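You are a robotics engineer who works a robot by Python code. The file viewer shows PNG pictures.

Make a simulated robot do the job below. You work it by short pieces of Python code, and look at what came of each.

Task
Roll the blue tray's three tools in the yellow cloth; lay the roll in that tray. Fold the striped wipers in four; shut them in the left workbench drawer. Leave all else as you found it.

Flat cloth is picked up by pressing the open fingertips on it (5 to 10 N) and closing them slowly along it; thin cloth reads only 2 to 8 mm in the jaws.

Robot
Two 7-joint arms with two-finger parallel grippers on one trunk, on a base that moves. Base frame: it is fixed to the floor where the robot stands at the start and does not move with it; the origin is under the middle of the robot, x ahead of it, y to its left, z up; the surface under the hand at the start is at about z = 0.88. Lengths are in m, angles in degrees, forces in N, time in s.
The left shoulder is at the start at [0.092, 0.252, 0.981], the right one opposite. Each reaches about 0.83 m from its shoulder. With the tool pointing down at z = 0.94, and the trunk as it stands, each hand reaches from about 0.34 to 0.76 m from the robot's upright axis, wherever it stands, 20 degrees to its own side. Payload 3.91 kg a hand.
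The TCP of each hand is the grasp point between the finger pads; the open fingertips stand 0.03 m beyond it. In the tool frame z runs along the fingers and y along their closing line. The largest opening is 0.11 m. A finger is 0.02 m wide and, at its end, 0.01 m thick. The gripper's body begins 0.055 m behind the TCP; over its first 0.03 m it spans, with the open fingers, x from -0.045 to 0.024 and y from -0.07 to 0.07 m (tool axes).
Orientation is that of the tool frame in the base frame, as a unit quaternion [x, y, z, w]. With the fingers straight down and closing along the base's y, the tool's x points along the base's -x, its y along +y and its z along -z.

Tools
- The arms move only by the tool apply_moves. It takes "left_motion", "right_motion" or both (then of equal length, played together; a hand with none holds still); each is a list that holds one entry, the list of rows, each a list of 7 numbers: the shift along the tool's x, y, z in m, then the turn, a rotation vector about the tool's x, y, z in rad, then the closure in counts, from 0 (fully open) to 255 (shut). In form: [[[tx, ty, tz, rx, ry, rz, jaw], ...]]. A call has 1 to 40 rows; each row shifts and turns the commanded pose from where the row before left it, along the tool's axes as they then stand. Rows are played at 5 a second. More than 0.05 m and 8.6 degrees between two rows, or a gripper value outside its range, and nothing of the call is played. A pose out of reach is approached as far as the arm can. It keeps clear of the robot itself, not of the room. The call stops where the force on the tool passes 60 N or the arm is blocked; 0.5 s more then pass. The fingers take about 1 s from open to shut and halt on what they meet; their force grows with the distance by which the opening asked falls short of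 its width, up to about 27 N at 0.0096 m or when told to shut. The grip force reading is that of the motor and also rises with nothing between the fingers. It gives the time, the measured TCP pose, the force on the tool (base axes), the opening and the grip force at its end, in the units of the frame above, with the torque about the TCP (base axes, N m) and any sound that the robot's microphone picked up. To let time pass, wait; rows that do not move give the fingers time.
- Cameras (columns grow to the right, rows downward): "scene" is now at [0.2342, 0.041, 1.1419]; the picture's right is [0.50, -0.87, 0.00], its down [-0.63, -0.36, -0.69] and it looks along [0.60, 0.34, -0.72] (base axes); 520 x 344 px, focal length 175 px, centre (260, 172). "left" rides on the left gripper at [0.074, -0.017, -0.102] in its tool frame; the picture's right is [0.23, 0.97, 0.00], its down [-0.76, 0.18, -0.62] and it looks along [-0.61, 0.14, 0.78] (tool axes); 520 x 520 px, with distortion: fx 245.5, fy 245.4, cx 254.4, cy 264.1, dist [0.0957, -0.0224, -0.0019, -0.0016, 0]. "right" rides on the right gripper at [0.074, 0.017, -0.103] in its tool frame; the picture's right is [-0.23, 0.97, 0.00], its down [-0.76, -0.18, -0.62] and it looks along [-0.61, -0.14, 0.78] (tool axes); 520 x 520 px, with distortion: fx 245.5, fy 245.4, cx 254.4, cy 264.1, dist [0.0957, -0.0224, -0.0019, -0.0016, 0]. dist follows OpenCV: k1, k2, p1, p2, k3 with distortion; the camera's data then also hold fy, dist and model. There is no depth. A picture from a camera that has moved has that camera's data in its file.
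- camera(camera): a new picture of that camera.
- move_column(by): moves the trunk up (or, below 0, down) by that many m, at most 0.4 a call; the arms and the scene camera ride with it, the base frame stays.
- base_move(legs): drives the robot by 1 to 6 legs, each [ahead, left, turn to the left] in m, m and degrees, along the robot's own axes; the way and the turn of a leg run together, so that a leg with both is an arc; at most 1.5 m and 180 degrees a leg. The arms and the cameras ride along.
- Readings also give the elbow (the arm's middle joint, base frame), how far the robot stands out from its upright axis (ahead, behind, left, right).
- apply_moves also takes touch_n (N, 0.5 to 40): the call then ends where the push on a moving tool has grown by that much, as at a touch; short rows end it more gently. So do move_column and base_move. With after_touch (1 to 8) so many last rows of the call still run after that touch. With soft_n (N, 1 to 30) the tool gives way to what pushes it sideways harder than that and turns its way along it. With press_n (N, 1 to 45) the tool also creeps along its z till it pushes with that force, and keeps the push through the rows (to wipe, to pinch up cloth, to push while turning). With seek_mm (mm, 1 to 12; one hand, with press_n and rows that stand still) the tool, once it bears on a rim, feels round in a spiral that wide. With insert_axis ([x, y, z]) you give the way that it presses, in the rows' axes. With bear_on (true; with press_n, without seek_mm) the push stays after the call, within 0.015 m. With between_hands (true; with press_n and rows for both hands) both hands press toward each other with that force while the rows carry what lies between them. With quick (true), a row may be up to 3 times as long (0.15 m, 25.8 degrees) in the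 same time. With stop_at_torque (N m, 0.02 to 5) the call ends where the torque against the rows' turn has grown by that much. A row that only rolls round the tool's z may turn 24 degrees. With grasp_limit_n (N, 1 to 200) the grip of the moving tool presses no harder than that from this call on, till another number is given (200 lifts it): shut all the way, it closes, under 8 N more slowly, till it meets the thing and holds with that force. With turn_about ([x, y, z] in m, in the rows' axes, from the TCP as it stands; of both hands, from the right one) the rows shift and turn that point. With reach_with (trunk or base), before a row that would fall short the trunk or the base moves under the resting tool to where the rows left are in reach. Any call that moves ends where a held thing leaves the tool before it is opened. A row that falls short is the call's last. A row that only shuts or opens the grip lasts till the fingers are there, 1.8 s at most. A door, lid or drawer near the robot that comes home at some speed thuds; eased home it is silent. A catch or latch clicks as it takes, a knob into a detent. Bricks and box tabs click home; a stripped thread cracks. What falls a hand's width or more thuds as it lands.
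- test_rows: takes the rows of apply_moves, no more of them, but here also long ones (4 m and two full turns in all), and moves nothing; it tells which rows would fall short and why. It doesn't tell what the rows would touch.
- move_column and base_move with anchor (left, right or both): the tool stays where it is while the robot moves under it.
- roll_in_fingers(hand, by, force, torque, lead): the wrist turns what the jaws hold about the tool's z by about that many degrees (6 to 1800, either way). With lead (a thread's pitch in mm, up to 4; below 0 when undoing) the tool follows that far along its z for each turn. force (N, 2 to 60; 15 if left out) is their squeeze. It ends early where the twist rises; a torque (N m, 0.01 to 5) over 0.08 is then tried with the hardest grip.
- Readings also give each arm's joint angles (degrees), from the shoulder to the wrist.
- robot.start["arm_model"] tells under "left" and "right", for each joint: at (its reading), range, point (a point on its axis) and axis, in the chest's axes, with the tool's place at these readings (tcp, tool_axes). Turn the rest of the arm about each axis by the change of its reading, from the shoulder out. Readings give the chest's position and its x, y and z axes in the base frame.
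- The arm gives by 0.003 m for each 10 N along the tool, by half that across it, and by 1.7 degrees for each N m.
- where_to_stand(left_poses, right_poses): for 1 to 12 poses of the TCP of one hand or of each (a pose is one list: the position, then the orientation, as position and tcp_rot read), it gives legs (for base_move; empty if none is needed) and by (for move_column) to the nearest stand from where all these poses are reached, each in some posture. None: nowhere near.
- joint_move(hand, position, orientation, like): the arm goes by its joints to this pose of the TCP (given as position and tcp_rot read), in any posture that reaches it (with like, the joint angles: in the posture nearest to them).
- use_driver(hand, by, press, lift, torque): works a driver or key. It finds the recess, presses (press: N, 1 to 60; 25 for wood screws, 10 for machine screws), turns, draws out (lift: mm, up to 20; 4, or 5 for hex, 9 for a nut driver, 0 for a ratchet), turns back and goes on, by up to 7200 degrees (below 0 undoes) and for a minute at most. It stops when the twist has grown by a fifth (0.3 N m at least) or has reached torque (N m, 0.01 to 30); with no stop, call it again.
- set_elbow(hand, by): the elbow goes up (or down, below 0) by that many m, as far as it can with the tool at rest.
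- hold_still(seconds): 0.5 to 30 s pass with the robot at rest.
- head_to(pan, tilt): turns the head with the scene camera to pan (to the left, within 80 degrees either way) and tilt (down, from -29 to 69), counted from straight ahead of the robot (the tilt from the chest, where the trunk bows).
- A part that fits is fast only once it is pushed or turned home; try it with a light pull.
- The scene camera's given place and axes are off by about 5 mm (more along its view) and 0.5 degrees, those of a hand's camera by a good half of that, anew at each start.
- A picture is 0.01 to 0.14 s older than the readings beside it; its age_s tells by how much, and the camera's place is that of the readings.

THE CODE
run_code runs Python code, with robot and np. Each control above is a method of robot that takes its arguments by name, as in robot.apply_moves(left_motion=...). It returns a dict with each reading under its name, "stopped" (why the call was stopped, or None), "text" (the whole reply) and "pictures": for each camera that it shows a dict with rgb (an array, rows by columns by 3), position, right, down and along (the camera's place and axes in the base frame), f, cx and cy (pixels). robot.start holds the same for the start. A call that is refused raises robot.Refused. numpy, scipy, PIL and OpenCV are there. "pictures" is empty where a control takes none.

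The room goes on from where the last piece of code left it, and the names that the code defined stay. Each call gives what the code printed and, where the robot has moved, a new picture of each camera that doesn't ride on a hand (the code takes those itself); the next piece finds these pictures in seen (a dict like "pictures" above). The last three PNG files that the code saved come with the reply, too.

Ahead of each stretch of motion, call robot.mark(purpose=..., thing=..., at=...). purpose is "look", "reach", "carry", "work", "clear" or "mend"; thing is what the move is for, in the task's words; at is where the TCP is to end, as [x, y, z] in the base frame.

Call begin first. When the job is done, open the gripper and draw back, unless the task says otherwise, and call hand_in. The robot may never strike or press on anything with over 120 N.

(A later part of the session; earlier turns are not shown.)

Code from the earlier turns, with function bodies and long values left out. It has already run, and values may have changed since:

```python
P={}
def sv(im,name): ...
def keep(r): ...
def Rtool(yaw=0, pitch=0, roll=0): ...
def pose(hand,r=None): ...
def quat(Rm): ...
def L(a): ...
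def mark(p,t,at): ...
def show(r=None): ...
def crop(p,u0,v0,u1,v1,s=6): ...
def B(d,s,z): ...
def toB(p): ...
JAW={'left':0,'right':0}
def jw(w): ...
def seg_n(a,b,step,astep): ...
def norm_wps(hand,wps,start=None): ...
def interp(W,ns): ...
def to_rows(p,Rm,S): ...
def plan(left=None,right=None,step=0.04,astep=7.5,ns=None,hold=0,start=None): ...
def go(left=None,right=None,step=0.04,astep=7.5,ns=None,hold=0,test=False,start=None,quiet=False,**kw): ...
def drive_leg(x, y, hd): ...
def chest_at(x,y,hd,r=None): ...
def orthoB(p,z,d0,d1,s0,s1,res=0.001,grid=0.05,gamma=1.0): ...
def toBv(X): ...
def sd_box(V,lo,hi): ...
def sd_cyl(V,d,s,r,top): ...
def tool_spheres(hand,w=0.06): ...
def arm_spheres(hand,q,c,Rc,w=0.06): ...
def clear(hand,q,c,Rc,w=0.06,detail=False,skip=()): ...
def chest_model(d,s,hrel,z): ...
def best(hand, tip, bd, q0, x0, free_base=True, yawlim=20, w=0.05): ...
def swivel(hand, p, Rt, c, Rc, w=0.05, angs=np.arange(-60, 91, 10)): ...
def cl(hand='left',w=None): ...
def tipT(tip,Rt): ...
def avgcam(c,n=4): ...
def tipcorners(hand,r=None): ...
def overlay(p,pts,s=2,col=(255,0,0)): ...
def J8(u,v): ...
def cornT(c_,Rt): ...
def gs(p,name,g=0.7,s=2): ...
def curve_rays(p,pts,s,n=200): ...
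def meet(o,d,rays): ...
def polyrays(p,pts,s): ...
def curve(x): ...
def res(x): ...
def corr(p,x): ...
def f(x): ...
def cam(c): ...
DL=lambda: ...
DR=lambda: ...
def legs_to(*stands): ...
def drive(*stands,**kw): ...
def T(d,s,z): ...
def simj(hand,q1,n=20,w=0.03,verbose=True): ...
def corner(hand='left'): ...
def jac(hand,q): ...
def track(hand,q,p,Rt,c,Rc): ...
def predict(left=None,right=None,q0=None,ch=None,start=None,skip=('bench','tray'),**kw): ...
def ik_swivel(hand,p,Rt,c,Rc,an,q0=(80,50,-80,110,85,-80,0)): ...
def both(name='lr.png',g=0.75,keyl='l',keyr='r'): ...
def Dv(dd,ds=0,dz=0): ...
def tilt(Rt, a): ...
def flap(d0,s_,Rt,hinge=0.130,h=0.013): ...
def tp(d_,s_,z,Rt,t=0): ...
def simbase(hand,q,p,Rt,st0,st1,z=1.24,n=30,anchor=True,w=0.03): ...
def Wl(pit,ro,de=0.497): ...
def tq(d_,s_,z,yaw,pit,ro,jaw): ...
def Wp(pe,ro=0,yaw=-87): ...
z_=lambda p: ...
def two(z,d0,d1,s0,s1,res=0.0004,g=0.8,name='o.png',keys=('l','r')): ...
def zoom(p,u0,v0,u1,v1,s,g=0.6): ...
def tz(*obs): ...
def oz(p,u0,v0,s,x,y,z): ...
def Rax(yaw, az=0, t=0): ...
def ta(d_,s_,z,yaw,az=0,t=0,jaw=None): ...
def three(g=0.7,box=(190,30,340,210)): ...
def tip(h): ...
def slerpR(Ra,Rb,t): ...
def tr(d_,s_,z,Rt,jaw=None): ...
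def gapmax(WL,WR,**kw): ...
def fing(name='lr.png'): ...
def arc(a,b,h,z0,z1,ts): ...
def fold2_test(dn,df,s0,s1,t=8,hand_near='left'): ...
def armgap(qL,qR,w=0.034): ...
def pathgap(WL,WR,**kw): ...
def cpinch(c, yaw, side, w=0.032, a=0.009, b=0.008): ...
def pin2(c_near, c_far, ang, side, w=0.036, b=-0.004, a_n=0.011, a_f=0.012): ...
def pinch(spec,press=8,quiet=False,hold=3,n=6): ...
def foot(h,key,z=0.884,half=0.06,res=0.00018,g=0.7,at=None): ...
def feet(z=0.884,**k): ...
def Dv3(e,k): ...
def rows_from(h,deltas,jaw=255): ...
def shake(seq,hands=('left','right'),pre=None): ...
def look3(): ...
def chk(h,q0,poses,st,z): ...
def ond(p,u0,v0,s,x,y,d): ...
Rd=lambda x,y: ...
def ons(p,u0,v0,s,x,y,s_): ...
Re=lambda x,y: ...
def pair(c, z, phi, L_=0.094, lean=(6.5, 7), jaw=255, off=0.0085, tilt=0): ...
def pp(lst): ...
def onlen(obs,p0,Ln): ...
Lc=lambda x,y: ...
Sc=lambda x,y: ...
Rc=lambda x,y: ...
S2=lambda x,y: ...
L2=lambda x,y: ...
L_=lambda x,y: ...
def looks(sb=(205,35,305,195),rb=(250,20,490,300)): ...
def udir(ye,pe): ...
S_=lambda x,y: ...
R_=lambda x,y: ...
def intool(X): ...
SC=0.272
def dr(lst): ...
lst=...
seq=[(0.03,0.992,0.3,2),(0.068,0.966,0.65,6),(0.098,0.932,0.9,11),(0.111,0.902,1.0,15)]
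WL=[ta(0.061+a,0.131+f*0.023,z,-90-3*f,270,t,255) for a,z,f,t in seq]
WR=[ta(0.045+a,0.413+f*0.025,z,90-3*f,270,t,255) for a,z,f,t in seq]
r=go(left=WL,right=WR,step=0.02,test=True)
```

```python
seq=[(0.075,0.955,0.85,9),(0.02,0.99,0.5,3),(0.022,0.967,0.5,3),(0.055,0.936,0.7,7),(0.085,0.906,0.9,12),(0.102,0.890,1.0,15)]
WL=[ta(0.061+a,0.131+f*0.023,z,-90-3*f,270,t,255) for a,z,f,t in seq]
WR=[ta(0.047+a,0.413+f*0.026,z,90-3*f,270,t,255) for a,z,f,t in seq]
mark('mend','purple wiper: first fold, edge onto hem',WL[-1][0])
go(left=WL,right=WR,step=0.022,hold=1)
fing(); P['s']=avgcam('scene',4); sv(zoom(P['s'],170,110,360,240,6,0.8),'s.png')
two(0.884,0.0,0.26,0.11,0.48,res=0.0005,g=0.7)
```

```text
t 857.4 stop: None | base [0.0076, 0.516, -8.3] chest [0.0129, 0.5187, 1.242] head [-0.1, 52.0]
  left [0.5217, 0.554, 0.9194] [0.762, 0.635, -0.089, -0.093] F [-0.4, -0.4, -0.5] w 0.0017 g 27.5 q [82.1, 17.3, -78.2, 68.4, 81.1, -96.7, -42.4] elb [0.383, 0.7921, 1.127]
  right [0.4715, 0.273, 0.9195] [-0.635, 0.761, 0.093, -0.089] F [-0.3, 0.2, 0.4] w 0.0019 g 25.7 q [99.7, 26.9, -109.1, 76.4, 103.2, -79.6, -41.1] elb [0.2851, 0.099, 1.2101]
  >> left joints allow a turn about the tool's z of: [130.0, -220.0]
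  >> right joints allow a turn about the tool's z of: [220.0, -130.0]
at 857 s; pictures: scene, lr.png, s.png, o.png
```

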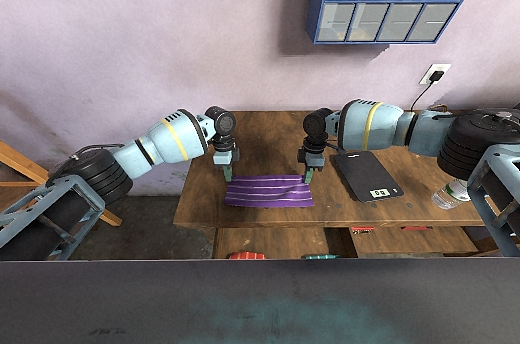

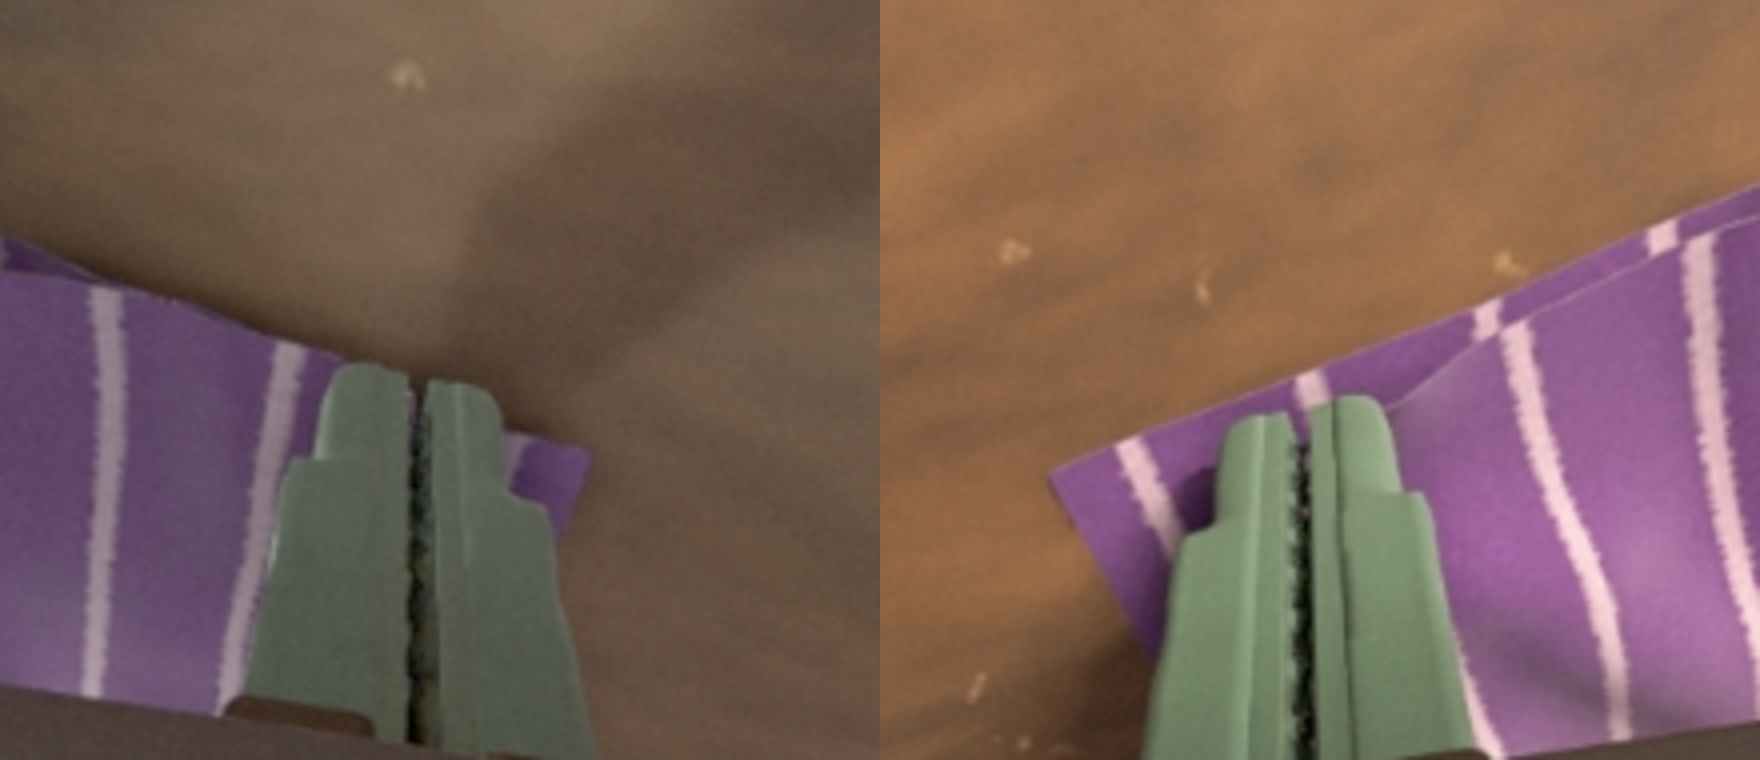

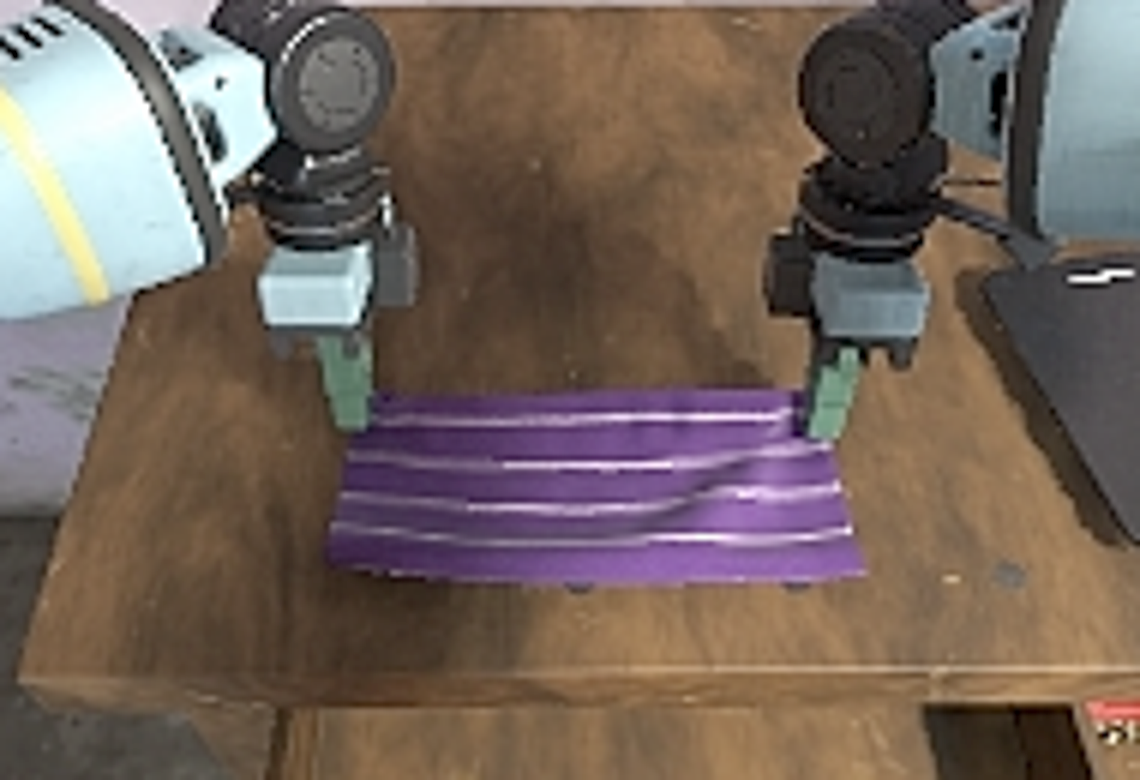

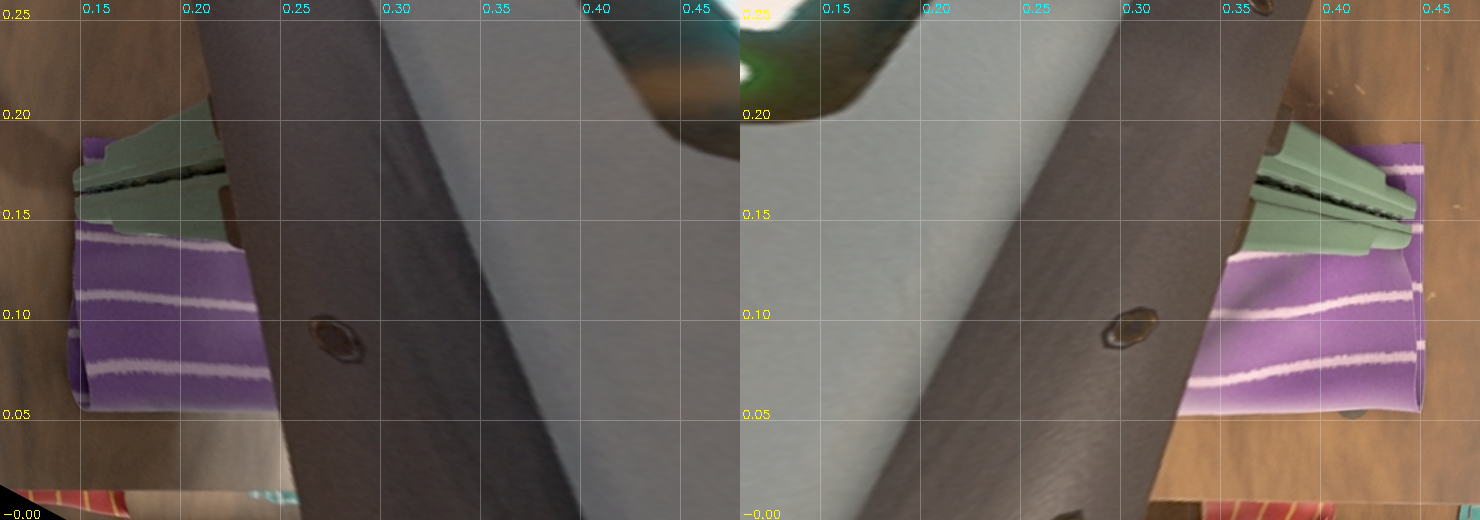

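```python
j2=jw(0.02)
WL=[ta(0.170,0.154,0.890,-93,270,15,255),ta(0.180,0.154,0.892,-93,270,15,j2),ta(0.192,0.153,0.915,-93,270,12,j2),ta(0.19,0.155,0.96,-100,270,5,jw(0.03))]
WR=[ta(0.155,0.439,0.890,87,270,15,255),ta(0.166,0.439,0.892,87,270,15,j2),ta(0.178,0.44,0.915,87,270,12,j2),ta(0.17,0.44,0.96,80,270,5,jw(0.03))]
mark('clear','purple wiper',WL[-1][0])
go(left=WL,right=WR,ns=[1,3,2,2],hold=1)
both(); P['s']=avgcam('scene',4); sv(orthoB(P['s'],0.886,0.0,0.26,0.11,0.48,res=0.0004,gamma=0.8),'s.png')
two(0.885,0.0,0.26,0.11,0.48,res=0.0005,g=0.7)
```

```text
t 859.7 stop: None | base [0.0077, 0.516, -8.3] chest [0.0136, 0.5185, 1.242] head [-0.1, 52.0]
  left [0.5441, 0.5502, 0.9897] [0.805, 0.592, -0.03, -0.034] F [-0.4, 0.0, -0.5] w 0.0303 g 0.0 q [89.3, 19.9, -78.2, 75.9, 79.8, -96.9, -44.5] elb [0.393, 0.8049, 1.1669]
  right [0.486, 0.2697, 0.9896] [-0.59, 0.806, 0.034, -0.032] F [-0.2, 0.2, -0.2] w 0.0304 g 0.1 q [108.2, 31.2, -108.1, 85.9, 100.1, -78.2, -28.3] elb [0.272, 0.0769, 1.2547]
  >> left joints allow a turn about the tool's z of: [120.0, -220.0]
  >> right joints allow a turn about the tool's z of: [210.0, -140.0]
at 860 s; pictures: scene, lr.png, s.png, o.png
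```

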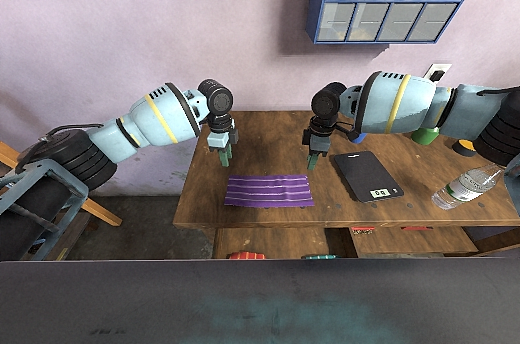

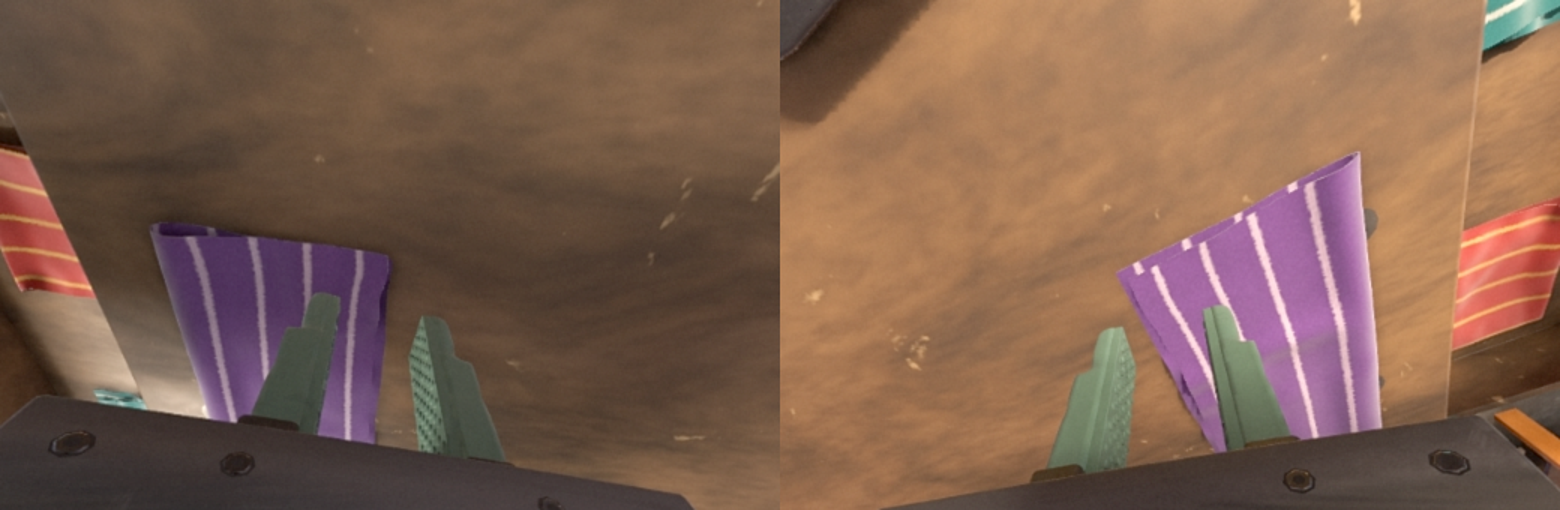

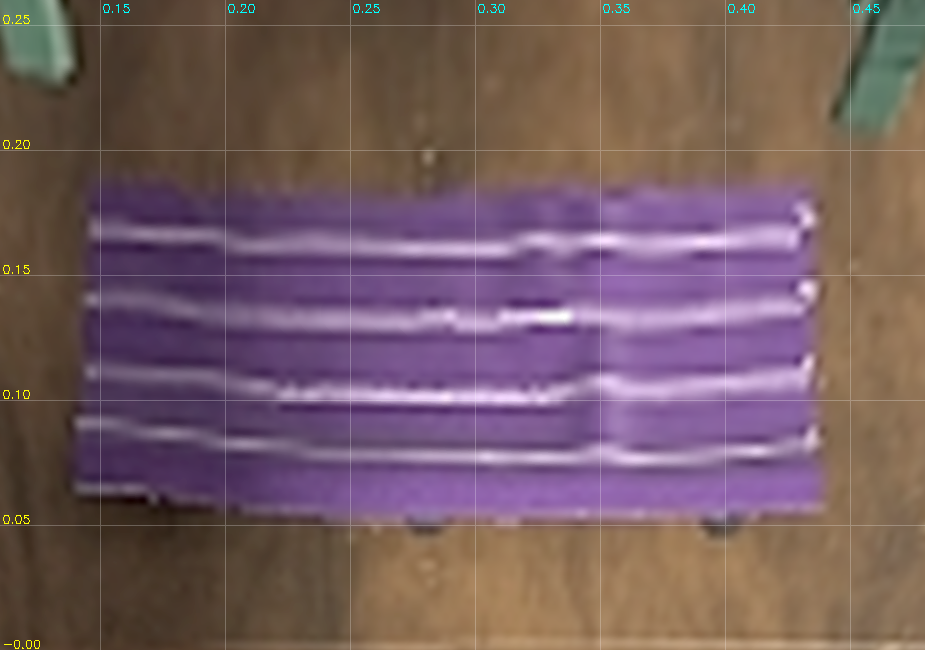

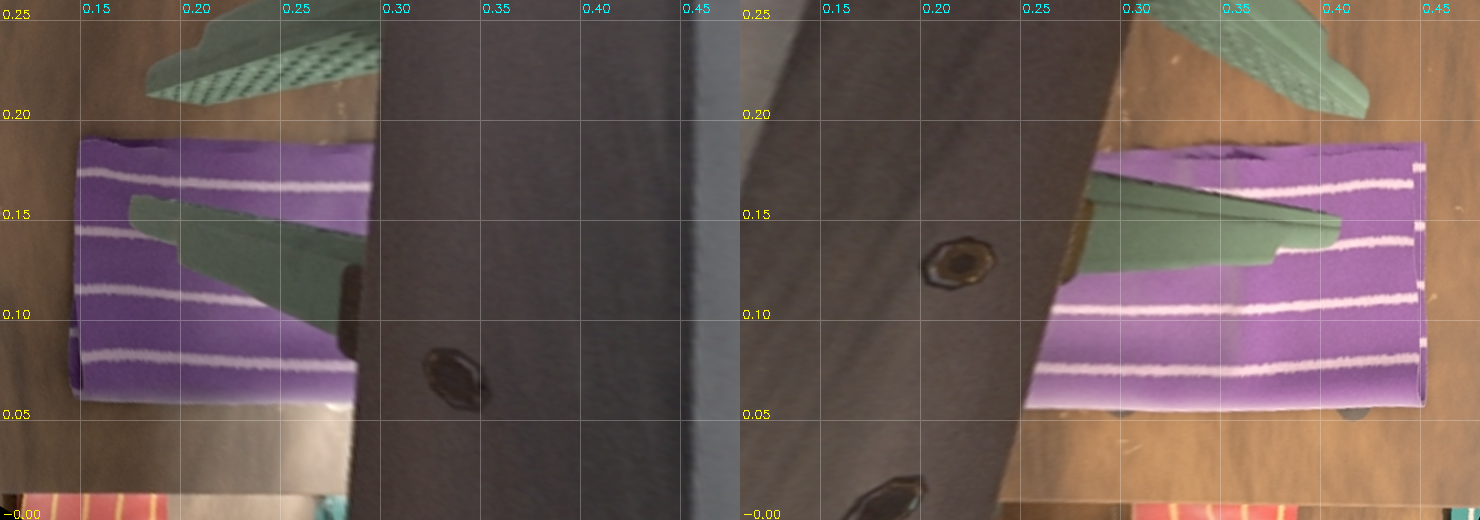

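```python
jp=jw(0.038)
for dn,df,ln,lf in ((0.063,0.160,7,6),(0.068,0.158,9,8),(0.070,0.157,10,9)):
    WL=[ta(0.12,0.20,0.965,-50,60,4,jp),ta(dn-0.004,0.285,0.935,0,90,ln,jp),ta(dn,0.295,0.889,0,90,ln,jp)]
    WR=[ta(0.19,0.39,0.965,130,270,5,jp),ta(df+0.004,0.312,0.935,180,270,lf,jp),ta(df,0.304,0.889,180,270,lf,jp)]
    print(dn,df); predict(left=WL,right=WR); print(pathgap(WL,WR))
    WL2=WL+[ta(dn,0.295,1.04,0,90,ln,255)]; WR2=WR+[ta(df,0.304,1.04,180,270,lf,255)]
    predict(left=WL2,right=WR2); print(pathgap(WL2,WR2))
```

```text
0.063 0.16
  pred left q [ 73.   8. -80.  97.  54. -98.  85.] elb [-0.013 -0.008  1.077] clear (0.321, {}) err 0.0 limit (12, 6) minj6 95
  pred right q [  97.   11. -105.   73.   95.  -76. -120.] elb [0.017 0.549 1.197] clear (0.177, {}) err 0.0002 limit (34, 6) minj6 76
(0.017, 15)
  pred left q [  85.    5.  -68.  102.   68. -113.   89.] elb [0.016 0.008 1.146] clear (0.321, {}) err 0.0 limit (2, 6) minj6 95
  pred right q [ 111.   14.  -98.   78.  104.  -89. -118.] elb [0.015 0.563 1.277] clear (0.177, {}) err 0.0002 limit (26, 6) minj6 76
(0.017, 15)
0.068 0.158
  pred left q [ 73.   8. -81.  98.  52. -98.  85.] elb [-0.013 -0.009  1.077] clear (0.321, {}) err 0.0 limit (12, 6) minj6 95
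  pred right q [  97.   11. -104.   71.   96.  -77. -121.] elb [0.018 0.545 1.195] clear (0.177, {}) err 0.0002 limit (34, 2) minj6 77
(0.022, 15)
  pred left q [  85.    5.  -68.  103.   66. -113.   89.] elb [0.016 0.008 1.146] clear (0.321, {}) err 0.0 limit (2, 6) minj6 95
  pred right q [ 110.   13.  -97.   76.  105.  -90. -119.] elb [0.016 0.559 1.275] clear (0.177, {}) err 0.0002 limit (25, 6) minj6 77
(0.022, 15)
0.07 0.157
  pred left q [ 73.   8. -81.  98.  51. -97.  85.] elb [-0.013 -0.009  1.077] clear (0.321, {}) err 0.0 limit (12, 6) minj6 95
  pred right q [  97.   11. -104.   70.   97.  -78. -122.] elb [0.018 0.544 1.194] clear (0.177, {}) err 0.0002 limit (33, 6) minj6 78
(0.025, 15)
  pred left q [  85.    5.  -69.  103.   65. -113.   88.] elb [0.016 0.007 1.146] clear (0.321, {}) err 0.0 limit (2, 6) minj6 95
  pred right q [ 110.   13.  -97.   75.  106.  -91. -119.] elb [0.017 0.558 1.274] clear (0.177, {}) err 0.0002 limit (24, 6) minj6 78
(0.025, 15)
at 860 s; pictures: none, as the robot has not moved
```

```python
dn,df,ln,lf=0.069,0.155,9,8
WL=[ta(0.12,0.20,0.965,-50,60,4,jp),ta(dn-0.005,0.284,0.935,0,90,ln,jp),ta(dn,0.295,0.903,0,90,ln,jp)]
WR=[ta(0.19,0.39,0.965,130,270,5,jp),ta(df+0.005,0.314,0.935,180,270,lf,jp),ta(df,0.304,0.903,180,270,lf,jp)]
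print(pathgap(WL,WR)); r=go(left=WL,right=WR,test=True)
if 'every row' in r['text']:
    mark('reach','purple wiper: second fold',WL[-1][0])
    go(left=WL,right=WR,hold=1)
    two(0.885,0.02,0.22,0.12,0.48,res=0.0005,g=0.7); both()
```

```text
(0.02, 14)
15 rows: every row is in reach
t 863.3 stop: None | base [0.0076, 0.516, -8.3] chest [0.013, 0.5186, 1.2422] head [-0.1, 52.0]
  left [0.3965, 0.4281, 0.9324] [0.064, 0.995, -0.006, 0.079] F [-0.6, 0.1, -0.2] w 0.0372 g 0.0 q [76.6, 8.1, -82.2, 98.8, 55.5, -96.7, 87.0] elb [0.3691, 0.74, 1.0939]
  right [0.4913, 0.4073, 0.933] [0.996, -0.063, -0.069, -0.005] F [-0.2, 0.1, -0.3] w 0.0371 g 0.1 q [98.0, 11.5, -103.5, 72.8, 96.7, -78.5, -120.5] elb [0.3182, 0.1822, 1.202]
  >> left joints allow a turn about the tool's z of: [270.0, -100.0]
  >> right joints allow a turn about the tool's z of: [310.0, -50.0]
at 863 s; pictures: scene, o.png, lr.png
```

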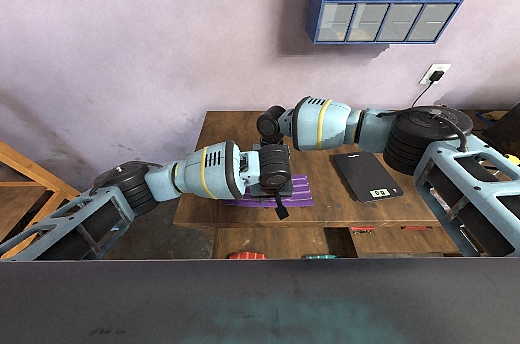

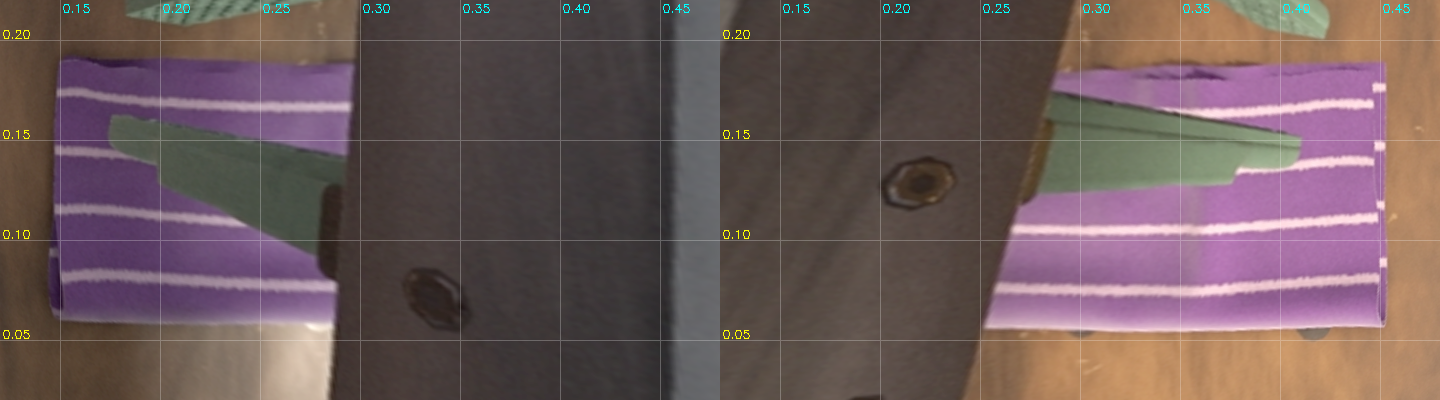

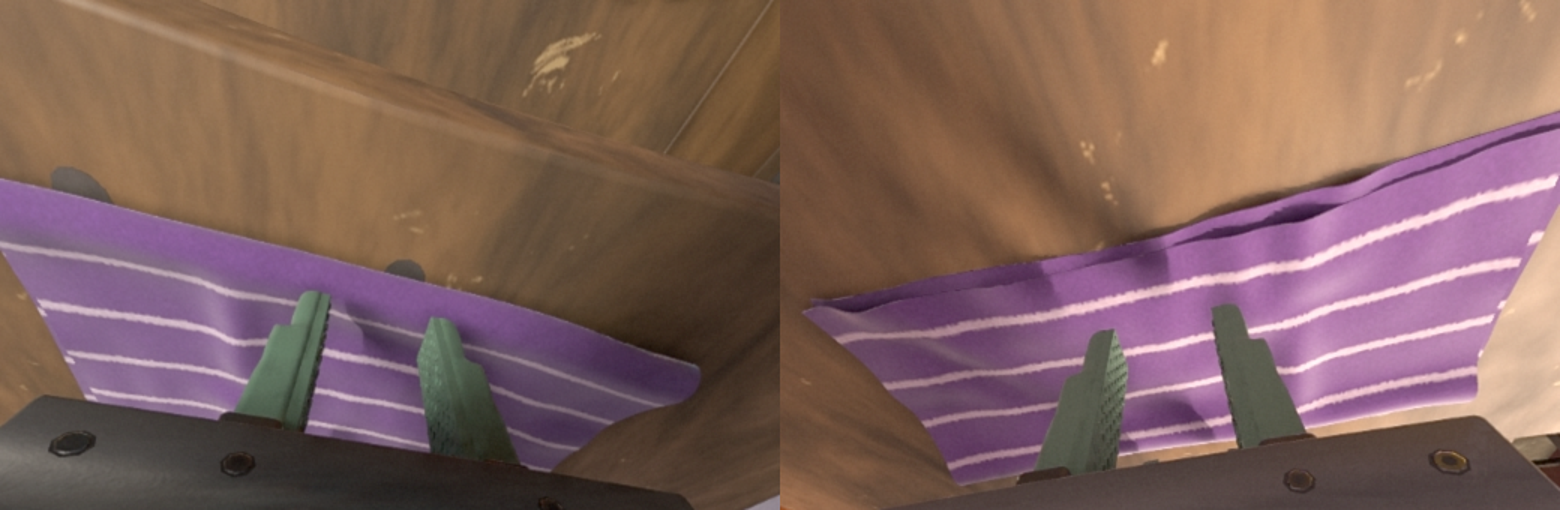

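```python
P['l']=cam('left'); P['r']=cam('right')
a=orthoB(P['l'],0.885,0.02,0.22,0.12,0.48,res=0.0004,gamma=0.7); b=orthoB(P['r'],0.885,0.02,0.22,0.12,0.48,res=0.0004,gamma=0.8)
sv(np.vstack([a,b]),'s.png'); feet(0.885)
print(toB(tip('left')),toB(tip('right')))
```

```text
[0.068  0.2952 0.9028] [0.1559 0.3035 0.9033]
at 863 s; pictures: s.png, o.png
```

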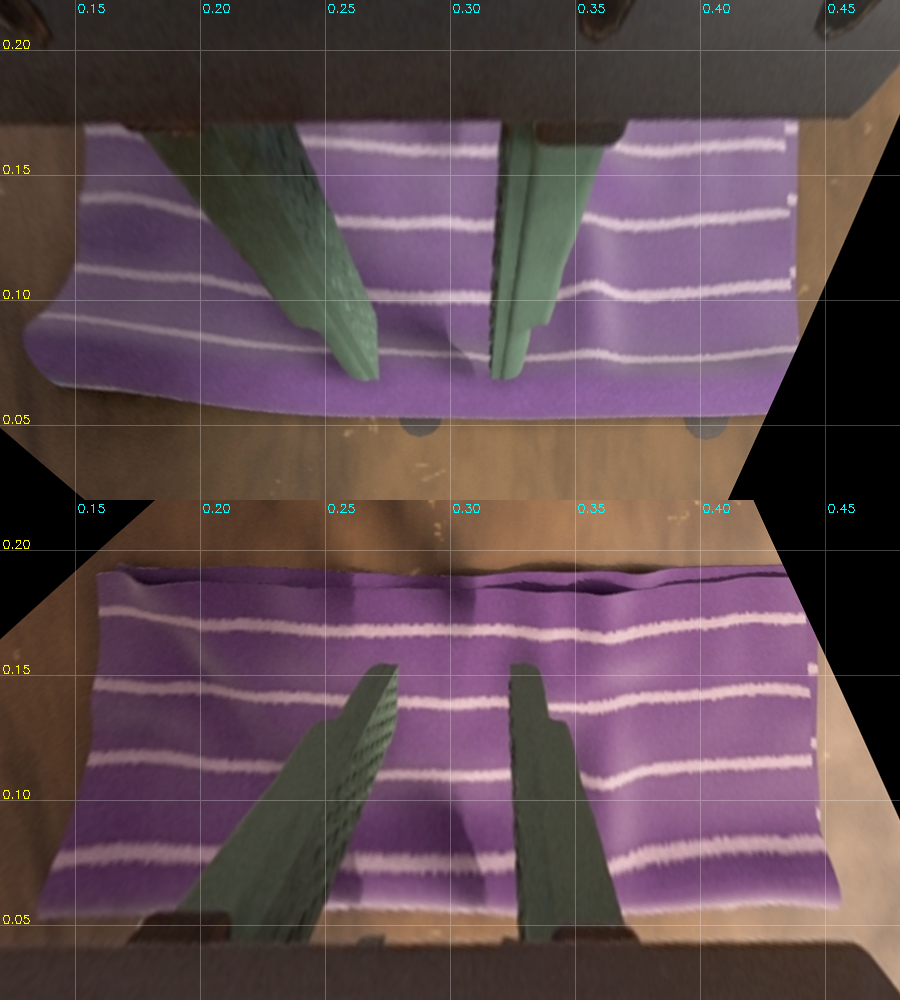

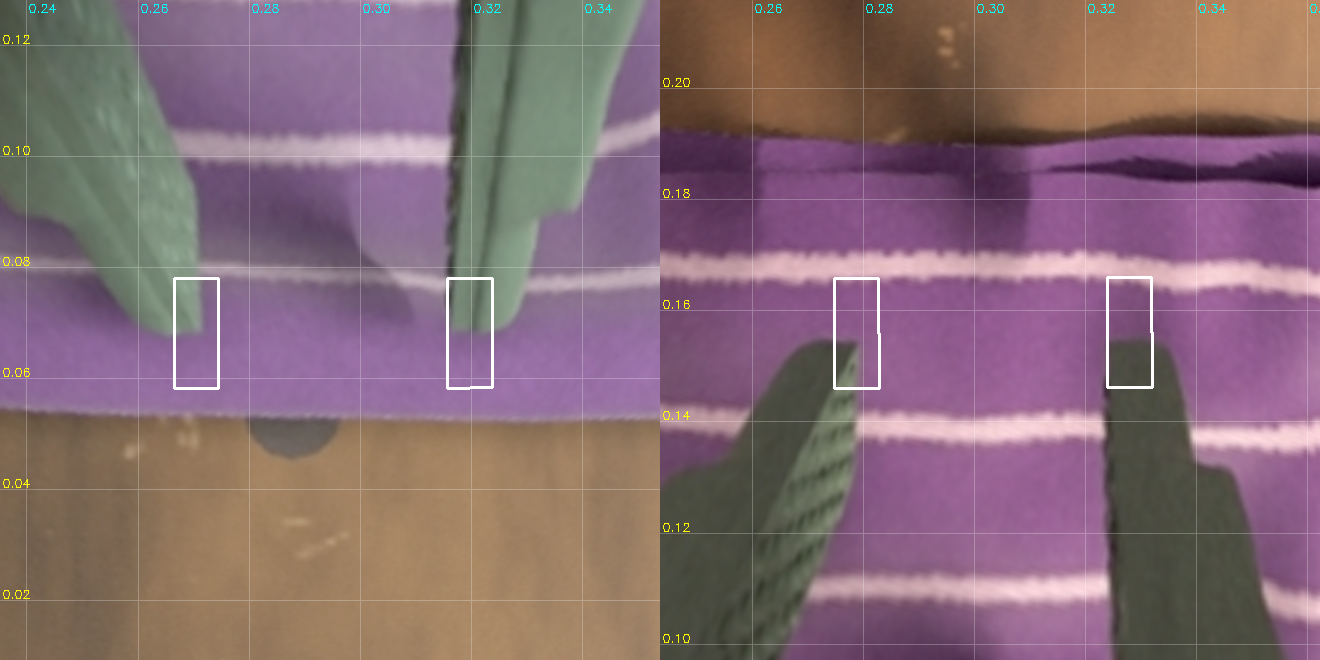

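```python
dn,df=0.067,0.159; sl,sr=0.289,0.296
WL=[ta(dn,sl,0.896,0,90,ln,jp),ta(dn,sl,0.887,0,90,ln,jp)]; WR=[ta(df,sr,0.896,180,270,lf,jp),ta(df,sr,0.887,180,270,lf,jp)]
mark('work','purple wiper: pinch its middle line',WL[-1][0])
go(left=WL,right=WR,ns=[2,2],quiet=True)
pinch({'left':np.zeros(3),'right':np.zeros(3)},press=8,n=8)
print(toB(tip('left')),toB(tip('right')))
both()
```

```text
t 873.3 stop: None | base [0.0076, 0.516, -8.3] chest [0.0118, 0.5188, 1.2424] head [-0.1, 52.0]
  left [0.3982, 0.4329, 0.9094] [0.064, 0.995, -0.007, 0.078] F [0.3, 0.1, 7.7] w 0.0056 g 4.4 q [74.6, 8.9, -83.3, 97.5, 53.5, -94.4, 85.6] elb [0.3629, 0.7449, 1.0831]
  right [0.4942, 0.4146, 0.9109] [0.995, -0.069, -0.066, -0.003] F [-1.7, -0.7, 9.1] w 0.0053 g 3.9 q [95.3, 9.3, -103.7, 69.3, 94.8, -77.5, -120.9] elb [0.3192, 0.1951, 1.1872]
  >> left joints allow a turn about the tool's z of: [270.0, -120.0]
  >> right joints allow a turn about the tool's z of: [300.0, -50.0]
  !! left off by [ 0.0013 -0.0014 -0.0078]
  !! right off by [-0.0011  0.001  -0.0058]
[0.0691 0.2903 0.8798] [0.158  0.296  0.8812]
at 873 s; pictures: scene, lr.png
```

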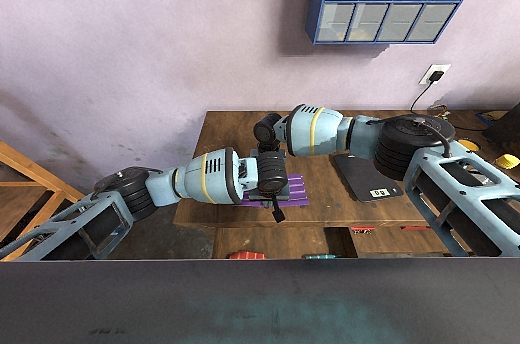

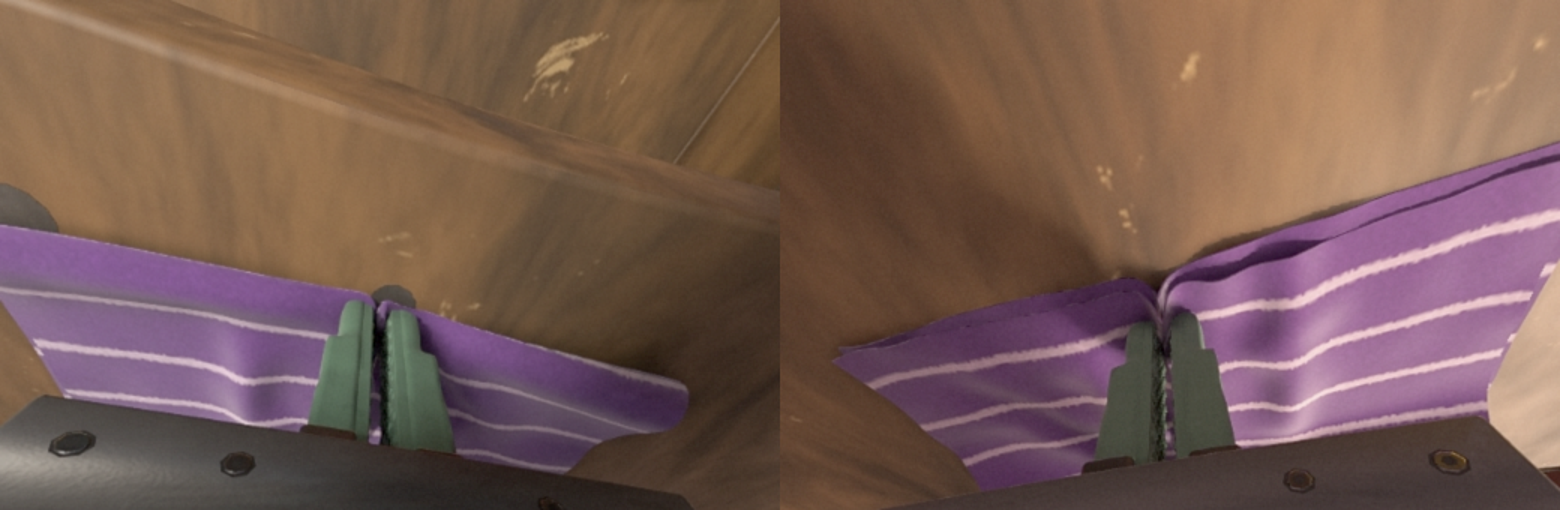

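```python
print(JAW)
WL=[ta(dn+0.001,sl,0.888,0,90,ln,255),ta(dn,sl,0.93,0,90,ln,255),ta(dn-0.01,sl,1.035,0,90,ln,255)]
WR=[ta(df,sr,0.889,180,270,lf,255),ta(df,sr,0.93,180,270,lf,255),ta(df-0.01,sr,1.035,180,270,lf,255)]
predict(left=WL,right=WR)
mark('work','purple wiper: second fold',WL[-1][0])
go(left=WL,right=WR,ns=[2,3,5],hold=2)
both()
```

```text
{'left': 255, 'right': 255}
  pred left q [  86.    7.  -71.  105.   68. -111.   91.] elb [ 0.016 -0.003  1.153] clear (0.383, {}) err 0.0001 limit (4, 6) minj6 95
  pred right q [ 109.   13.  -96.   78.  104.  -90. -117.] elb [0.015 0.557 1.269] clear (0.208, {}) err 0.0001 limit (25, 6) minj6 78
t 875.9 stop: None | base [0.0076, 0.516, -8.3] chest [0.0139, 0.5187, 1.2417] head [-0.1, 52.0]
  left [0.3873, 0.4368, 1.0607] [0.067, 0.995, -0.002, 0.077] F [1.9, -0.4, -0.7] w 0.002 g 26.7 q [96.6, 9.2, -81.7, 105.4, 77.0, -99.8, 94.4] elb [0.3999, 0.7421, 1.2051]
  right [0.4858, 0.415, 1.0617] [0.995, -0.062, -0.074, -0.005] F [-2.9, 0.4, -0.2] w 0.0027 g 27.1 q [108.8, 13.0, -96.7, 77.6, 104.3, -89.9, -117.3] elb [0.3171, 0.1739, 1.267]
  >> left joints allow a turn about the tool's z of: [260.0, -80.0]
  >> right joints allow a turn about the tool's z of: [310.0, -50.0]
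  !! left off by [ 0.0009  0.0011 -0.0039]
at 876 s; pictures: scene, lr.png
```

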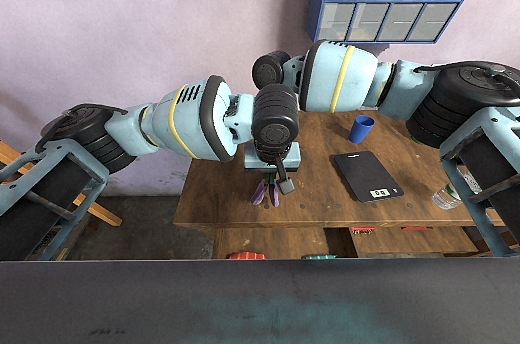

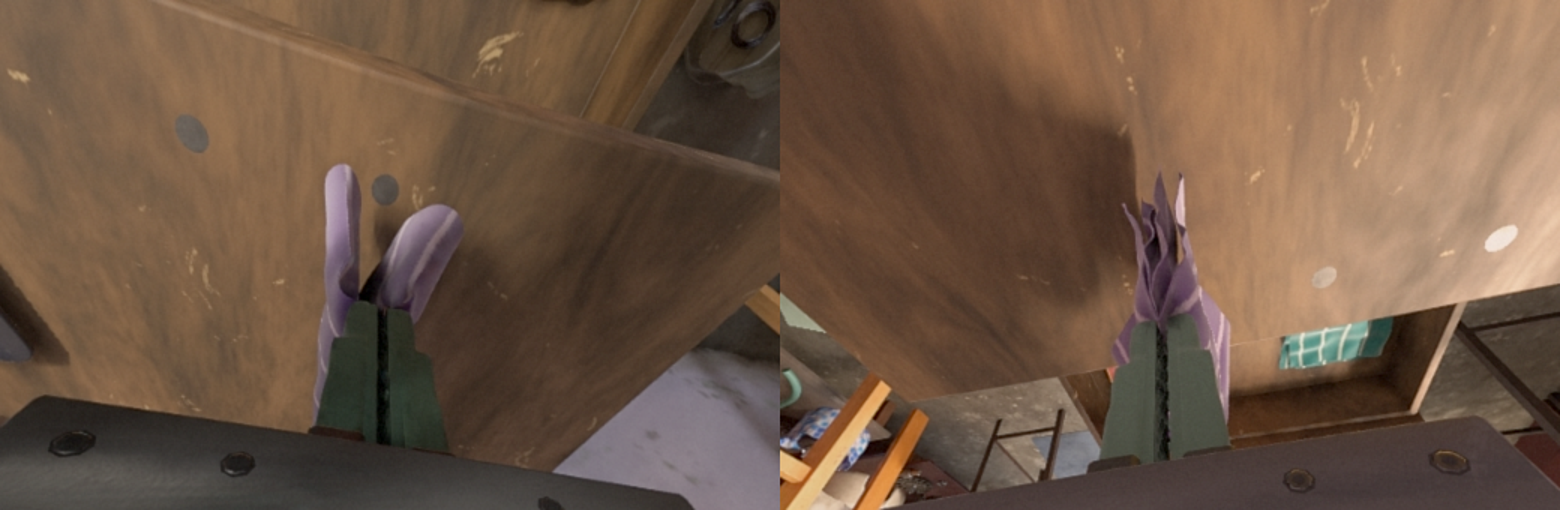

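```python
kwp=dict(L_=0.083,lean=(9,8),off=0.0078)
mark('carry','purple wiper',B(-0.12,0.37,1.06))
drive((-0.56,0.345,0))
print(toB(tip('left')),toB(tip('right')))
WL,WR=pp([((-0.115,0.36),1.025,160,kwp),((-0.095,0.345),1.0,125,kwp),((-0.075,0.337),0.96,90,kwp)])
predict(left=WL,right=WR); print(pathgap(WL,WR)); r=go(left=WL,right=WR,test=True)
P['s']=avgcam('scene',3); sv(orthoB(P['s'],0.722,-0.3,0.05,0.05,0.62,res=0.0006,gamma=0.7),'s.png')
```

```text
t 878.7 stop: None | base [-0.2278, 0.4626, -7.5] chest [-0.2274, 0.4618, 1.242] head [-0.1, 52.0]
  left [0.1472, 0.384, 1.0612] [0.061, 0.995, -0.001, 0.078] F [2.0, -0.6, -0.6] w 0.002 g 27.2 q [96.6, 9.2, -81.7, 105.4, 76.9, -99.8, 94.4] elb [0.1579, 0.69, 1.2041]
  right [0.2461, 0.3632, 1.0608] [0.996, -0.056, -0.074, -0.004] F [-3.1, 0.7, -0.7] w 0.0027 g 27.2 q [108.7, 13.0, -96.7, 77.6, 104.2, -89.8, -117.3] elb [0.0812, 0.121, 1.267]
  base [-0.5602  0.3419  0.    ] -0.0
[-0.1735  0.371   1.0316] [-0.0818  0.3791  1.0311]
  pred left q [ 92.  22. -85.  89.  84. -82. -24.] elb [-0.226 -0.008  1.179] clear (0.449, {}) err 0.0 limit (17, 6) minj6 82
  pred right q [ 106.   20. -105.   88.   97.  -69.  -24.] elb [-0.218  0.681  1.249] clear (0.267, {}) err 0.0 limit (26, 6) minj6 69
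(0.019, 3)
13 rows: every row is in reach
at 880 s; pictures: scene, s.png
```

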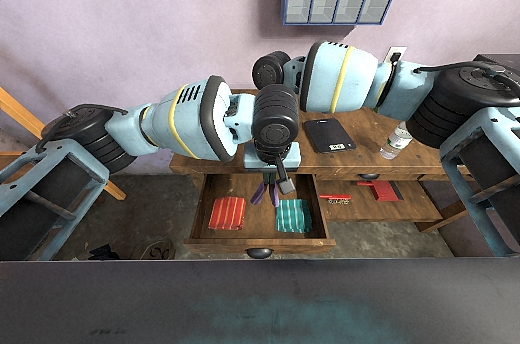

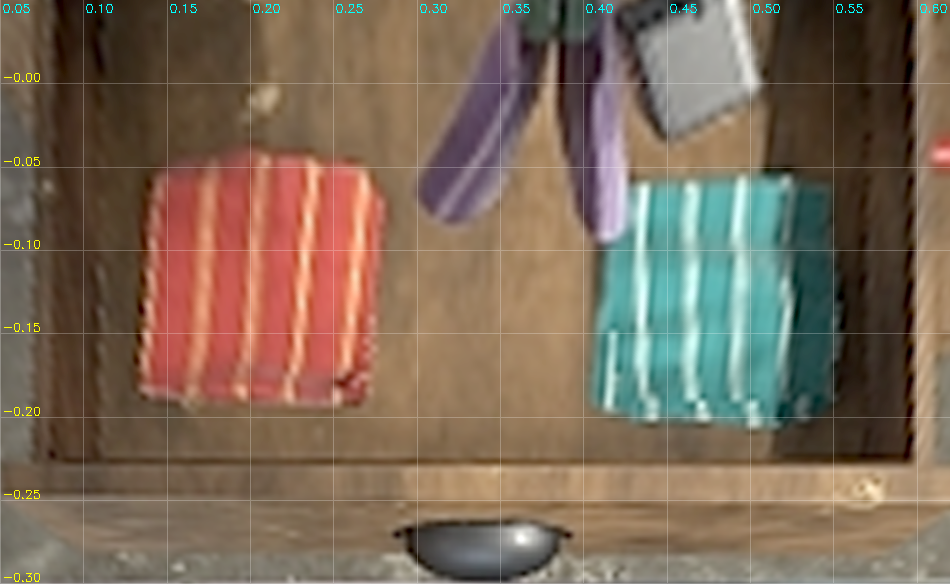

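```python
WL,WR=pp([((-0.115,0.36),1.025,160,kwp),((-0.095,0.345),1.0,125,kwp),((-0.06,0.338),0.94,88,kwp),((-0.04,0.338),0.885,88,kwp)])
mark('carry','purple wiper',WL[-1][0])
go(left=WL,right=WR,hold=3)
both(); P['s']=avgcam('scene',3); sv(zoom(P['s'],190,120,340,260,6,0.7),'s.png')
```

```text
t 883.5 stop: None | base [-0.2281, 0.4626, -7.5] chest [-0.2267, 0.4618, 1.242] head [-0.1, 52.0]
  left [0.2962, 0.4441, 0.9139] [0.761, 0.644, -0.061, 0.049] F [-0.4, 0.0, -0.2] w 0.002 g 26.9 q [86.0, 16.9, -86.9, 73.6, 80.3, -76.4, -35.9] elb [0.1451, 0.7361, 1.1441]
  right [0.2802, 0.3469, 0.9141] [-0.645, 0.761, 0.045, 0.052] F [0.0, 0.6, -0.2] w 0.0026 g 27.1 q [98.2, 15.2, -107.1, 74.7, 94.5, -64.2, -29.4] elb [0.0762, 0.108, 1.2019]
  >> left joints allow a turn about the tool's z of: [130.0, -210.0]
  >> right joints allow a turn about the tool's z of: [200.0, -140.0]
at 885 s; pictures: scene, lr.png, s.png
```

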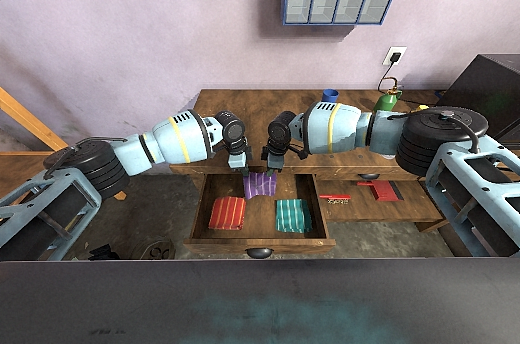

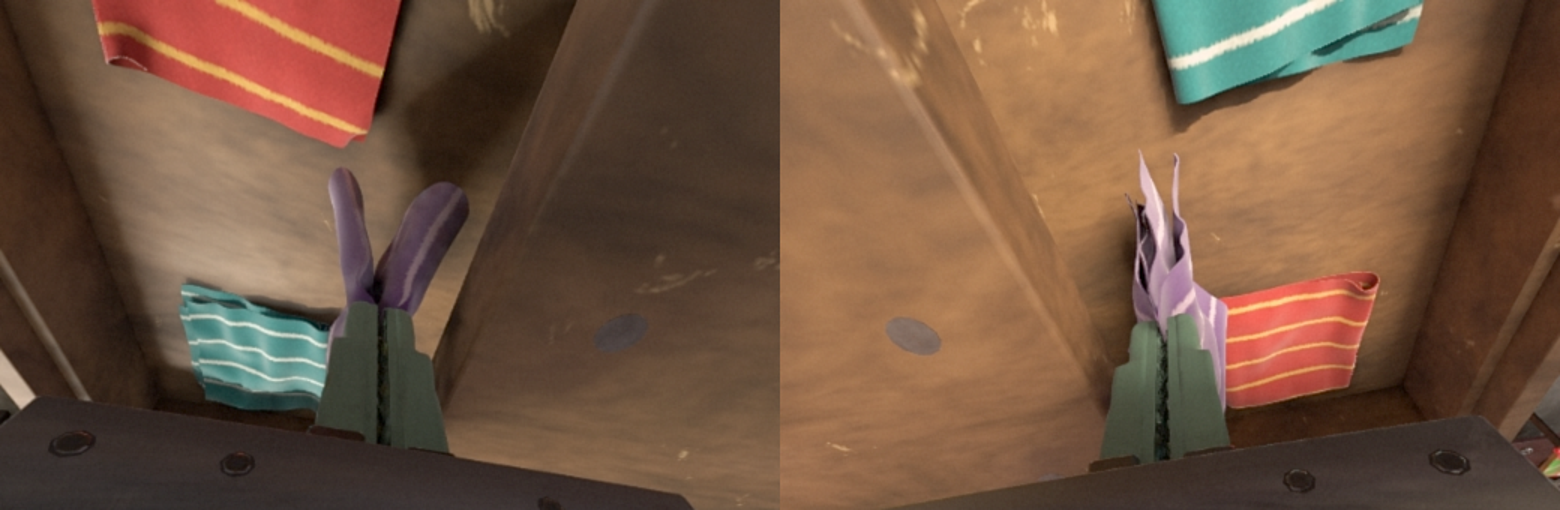

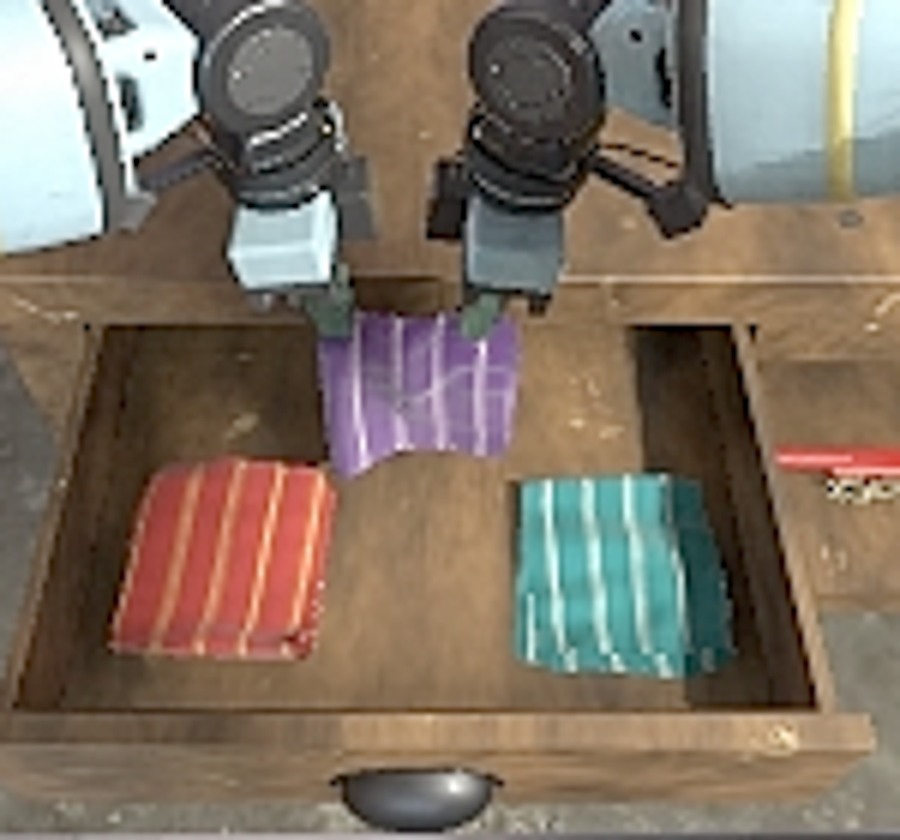

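```python
S_=lambda x,y:(P['s'],190,120,6,x,y)
print('near-left',tz(S_(350,477),(P['l'],0,0,1.5,340,168)))
print('near-right',tz(S_(503,457),(P['r'],0,0,1.5,1175-780,153)))
print(toB(tip('left')),toB(tip('right')))
path=[(-0.036,0.862),(-0.040,0.847),(-0.084,0.837),(-0.125,0.794),(-0.165,0.748),(-0.177,0.731)]
WL,WR=pp([((d,0.338-0.005*i/5),z,88,kwp) for i,(d,z) in enumerate(path)])
predict(left=WL,right=WR,step=0.016); print(pathgap(WL,WR,step=0.016)); r=go(left=WL,right=WR,step=0.016,test=True)
```

```text
near-left (array([-0.0687,  0.2906,  0.7409]), [0.001, 0.001])
near-right (array([-0.0562,  0.407 ,  0.7423]), [0.0058, 0.0058])
[-0.0385  0.297   0.8843] [-0.0414  0.3867  0.8844]
  pred left q [ 70.  23. -97.  90.  61. -63. -19.] elb [-0.275 -0.012  1.061] clear (0.46, {}) err 0.0001 limit (39, 2) minj6 63
  pred right q [  85.   16. -119.   90.   70.  -49.   -4.] elb [-0.233  0.662  1.124] clear (0.254, {}) err 0.0 limit (28, 3) minj6 49
(0.025, 0)
16 rows: every row is in reach
at 885 s; pictures: scene
```

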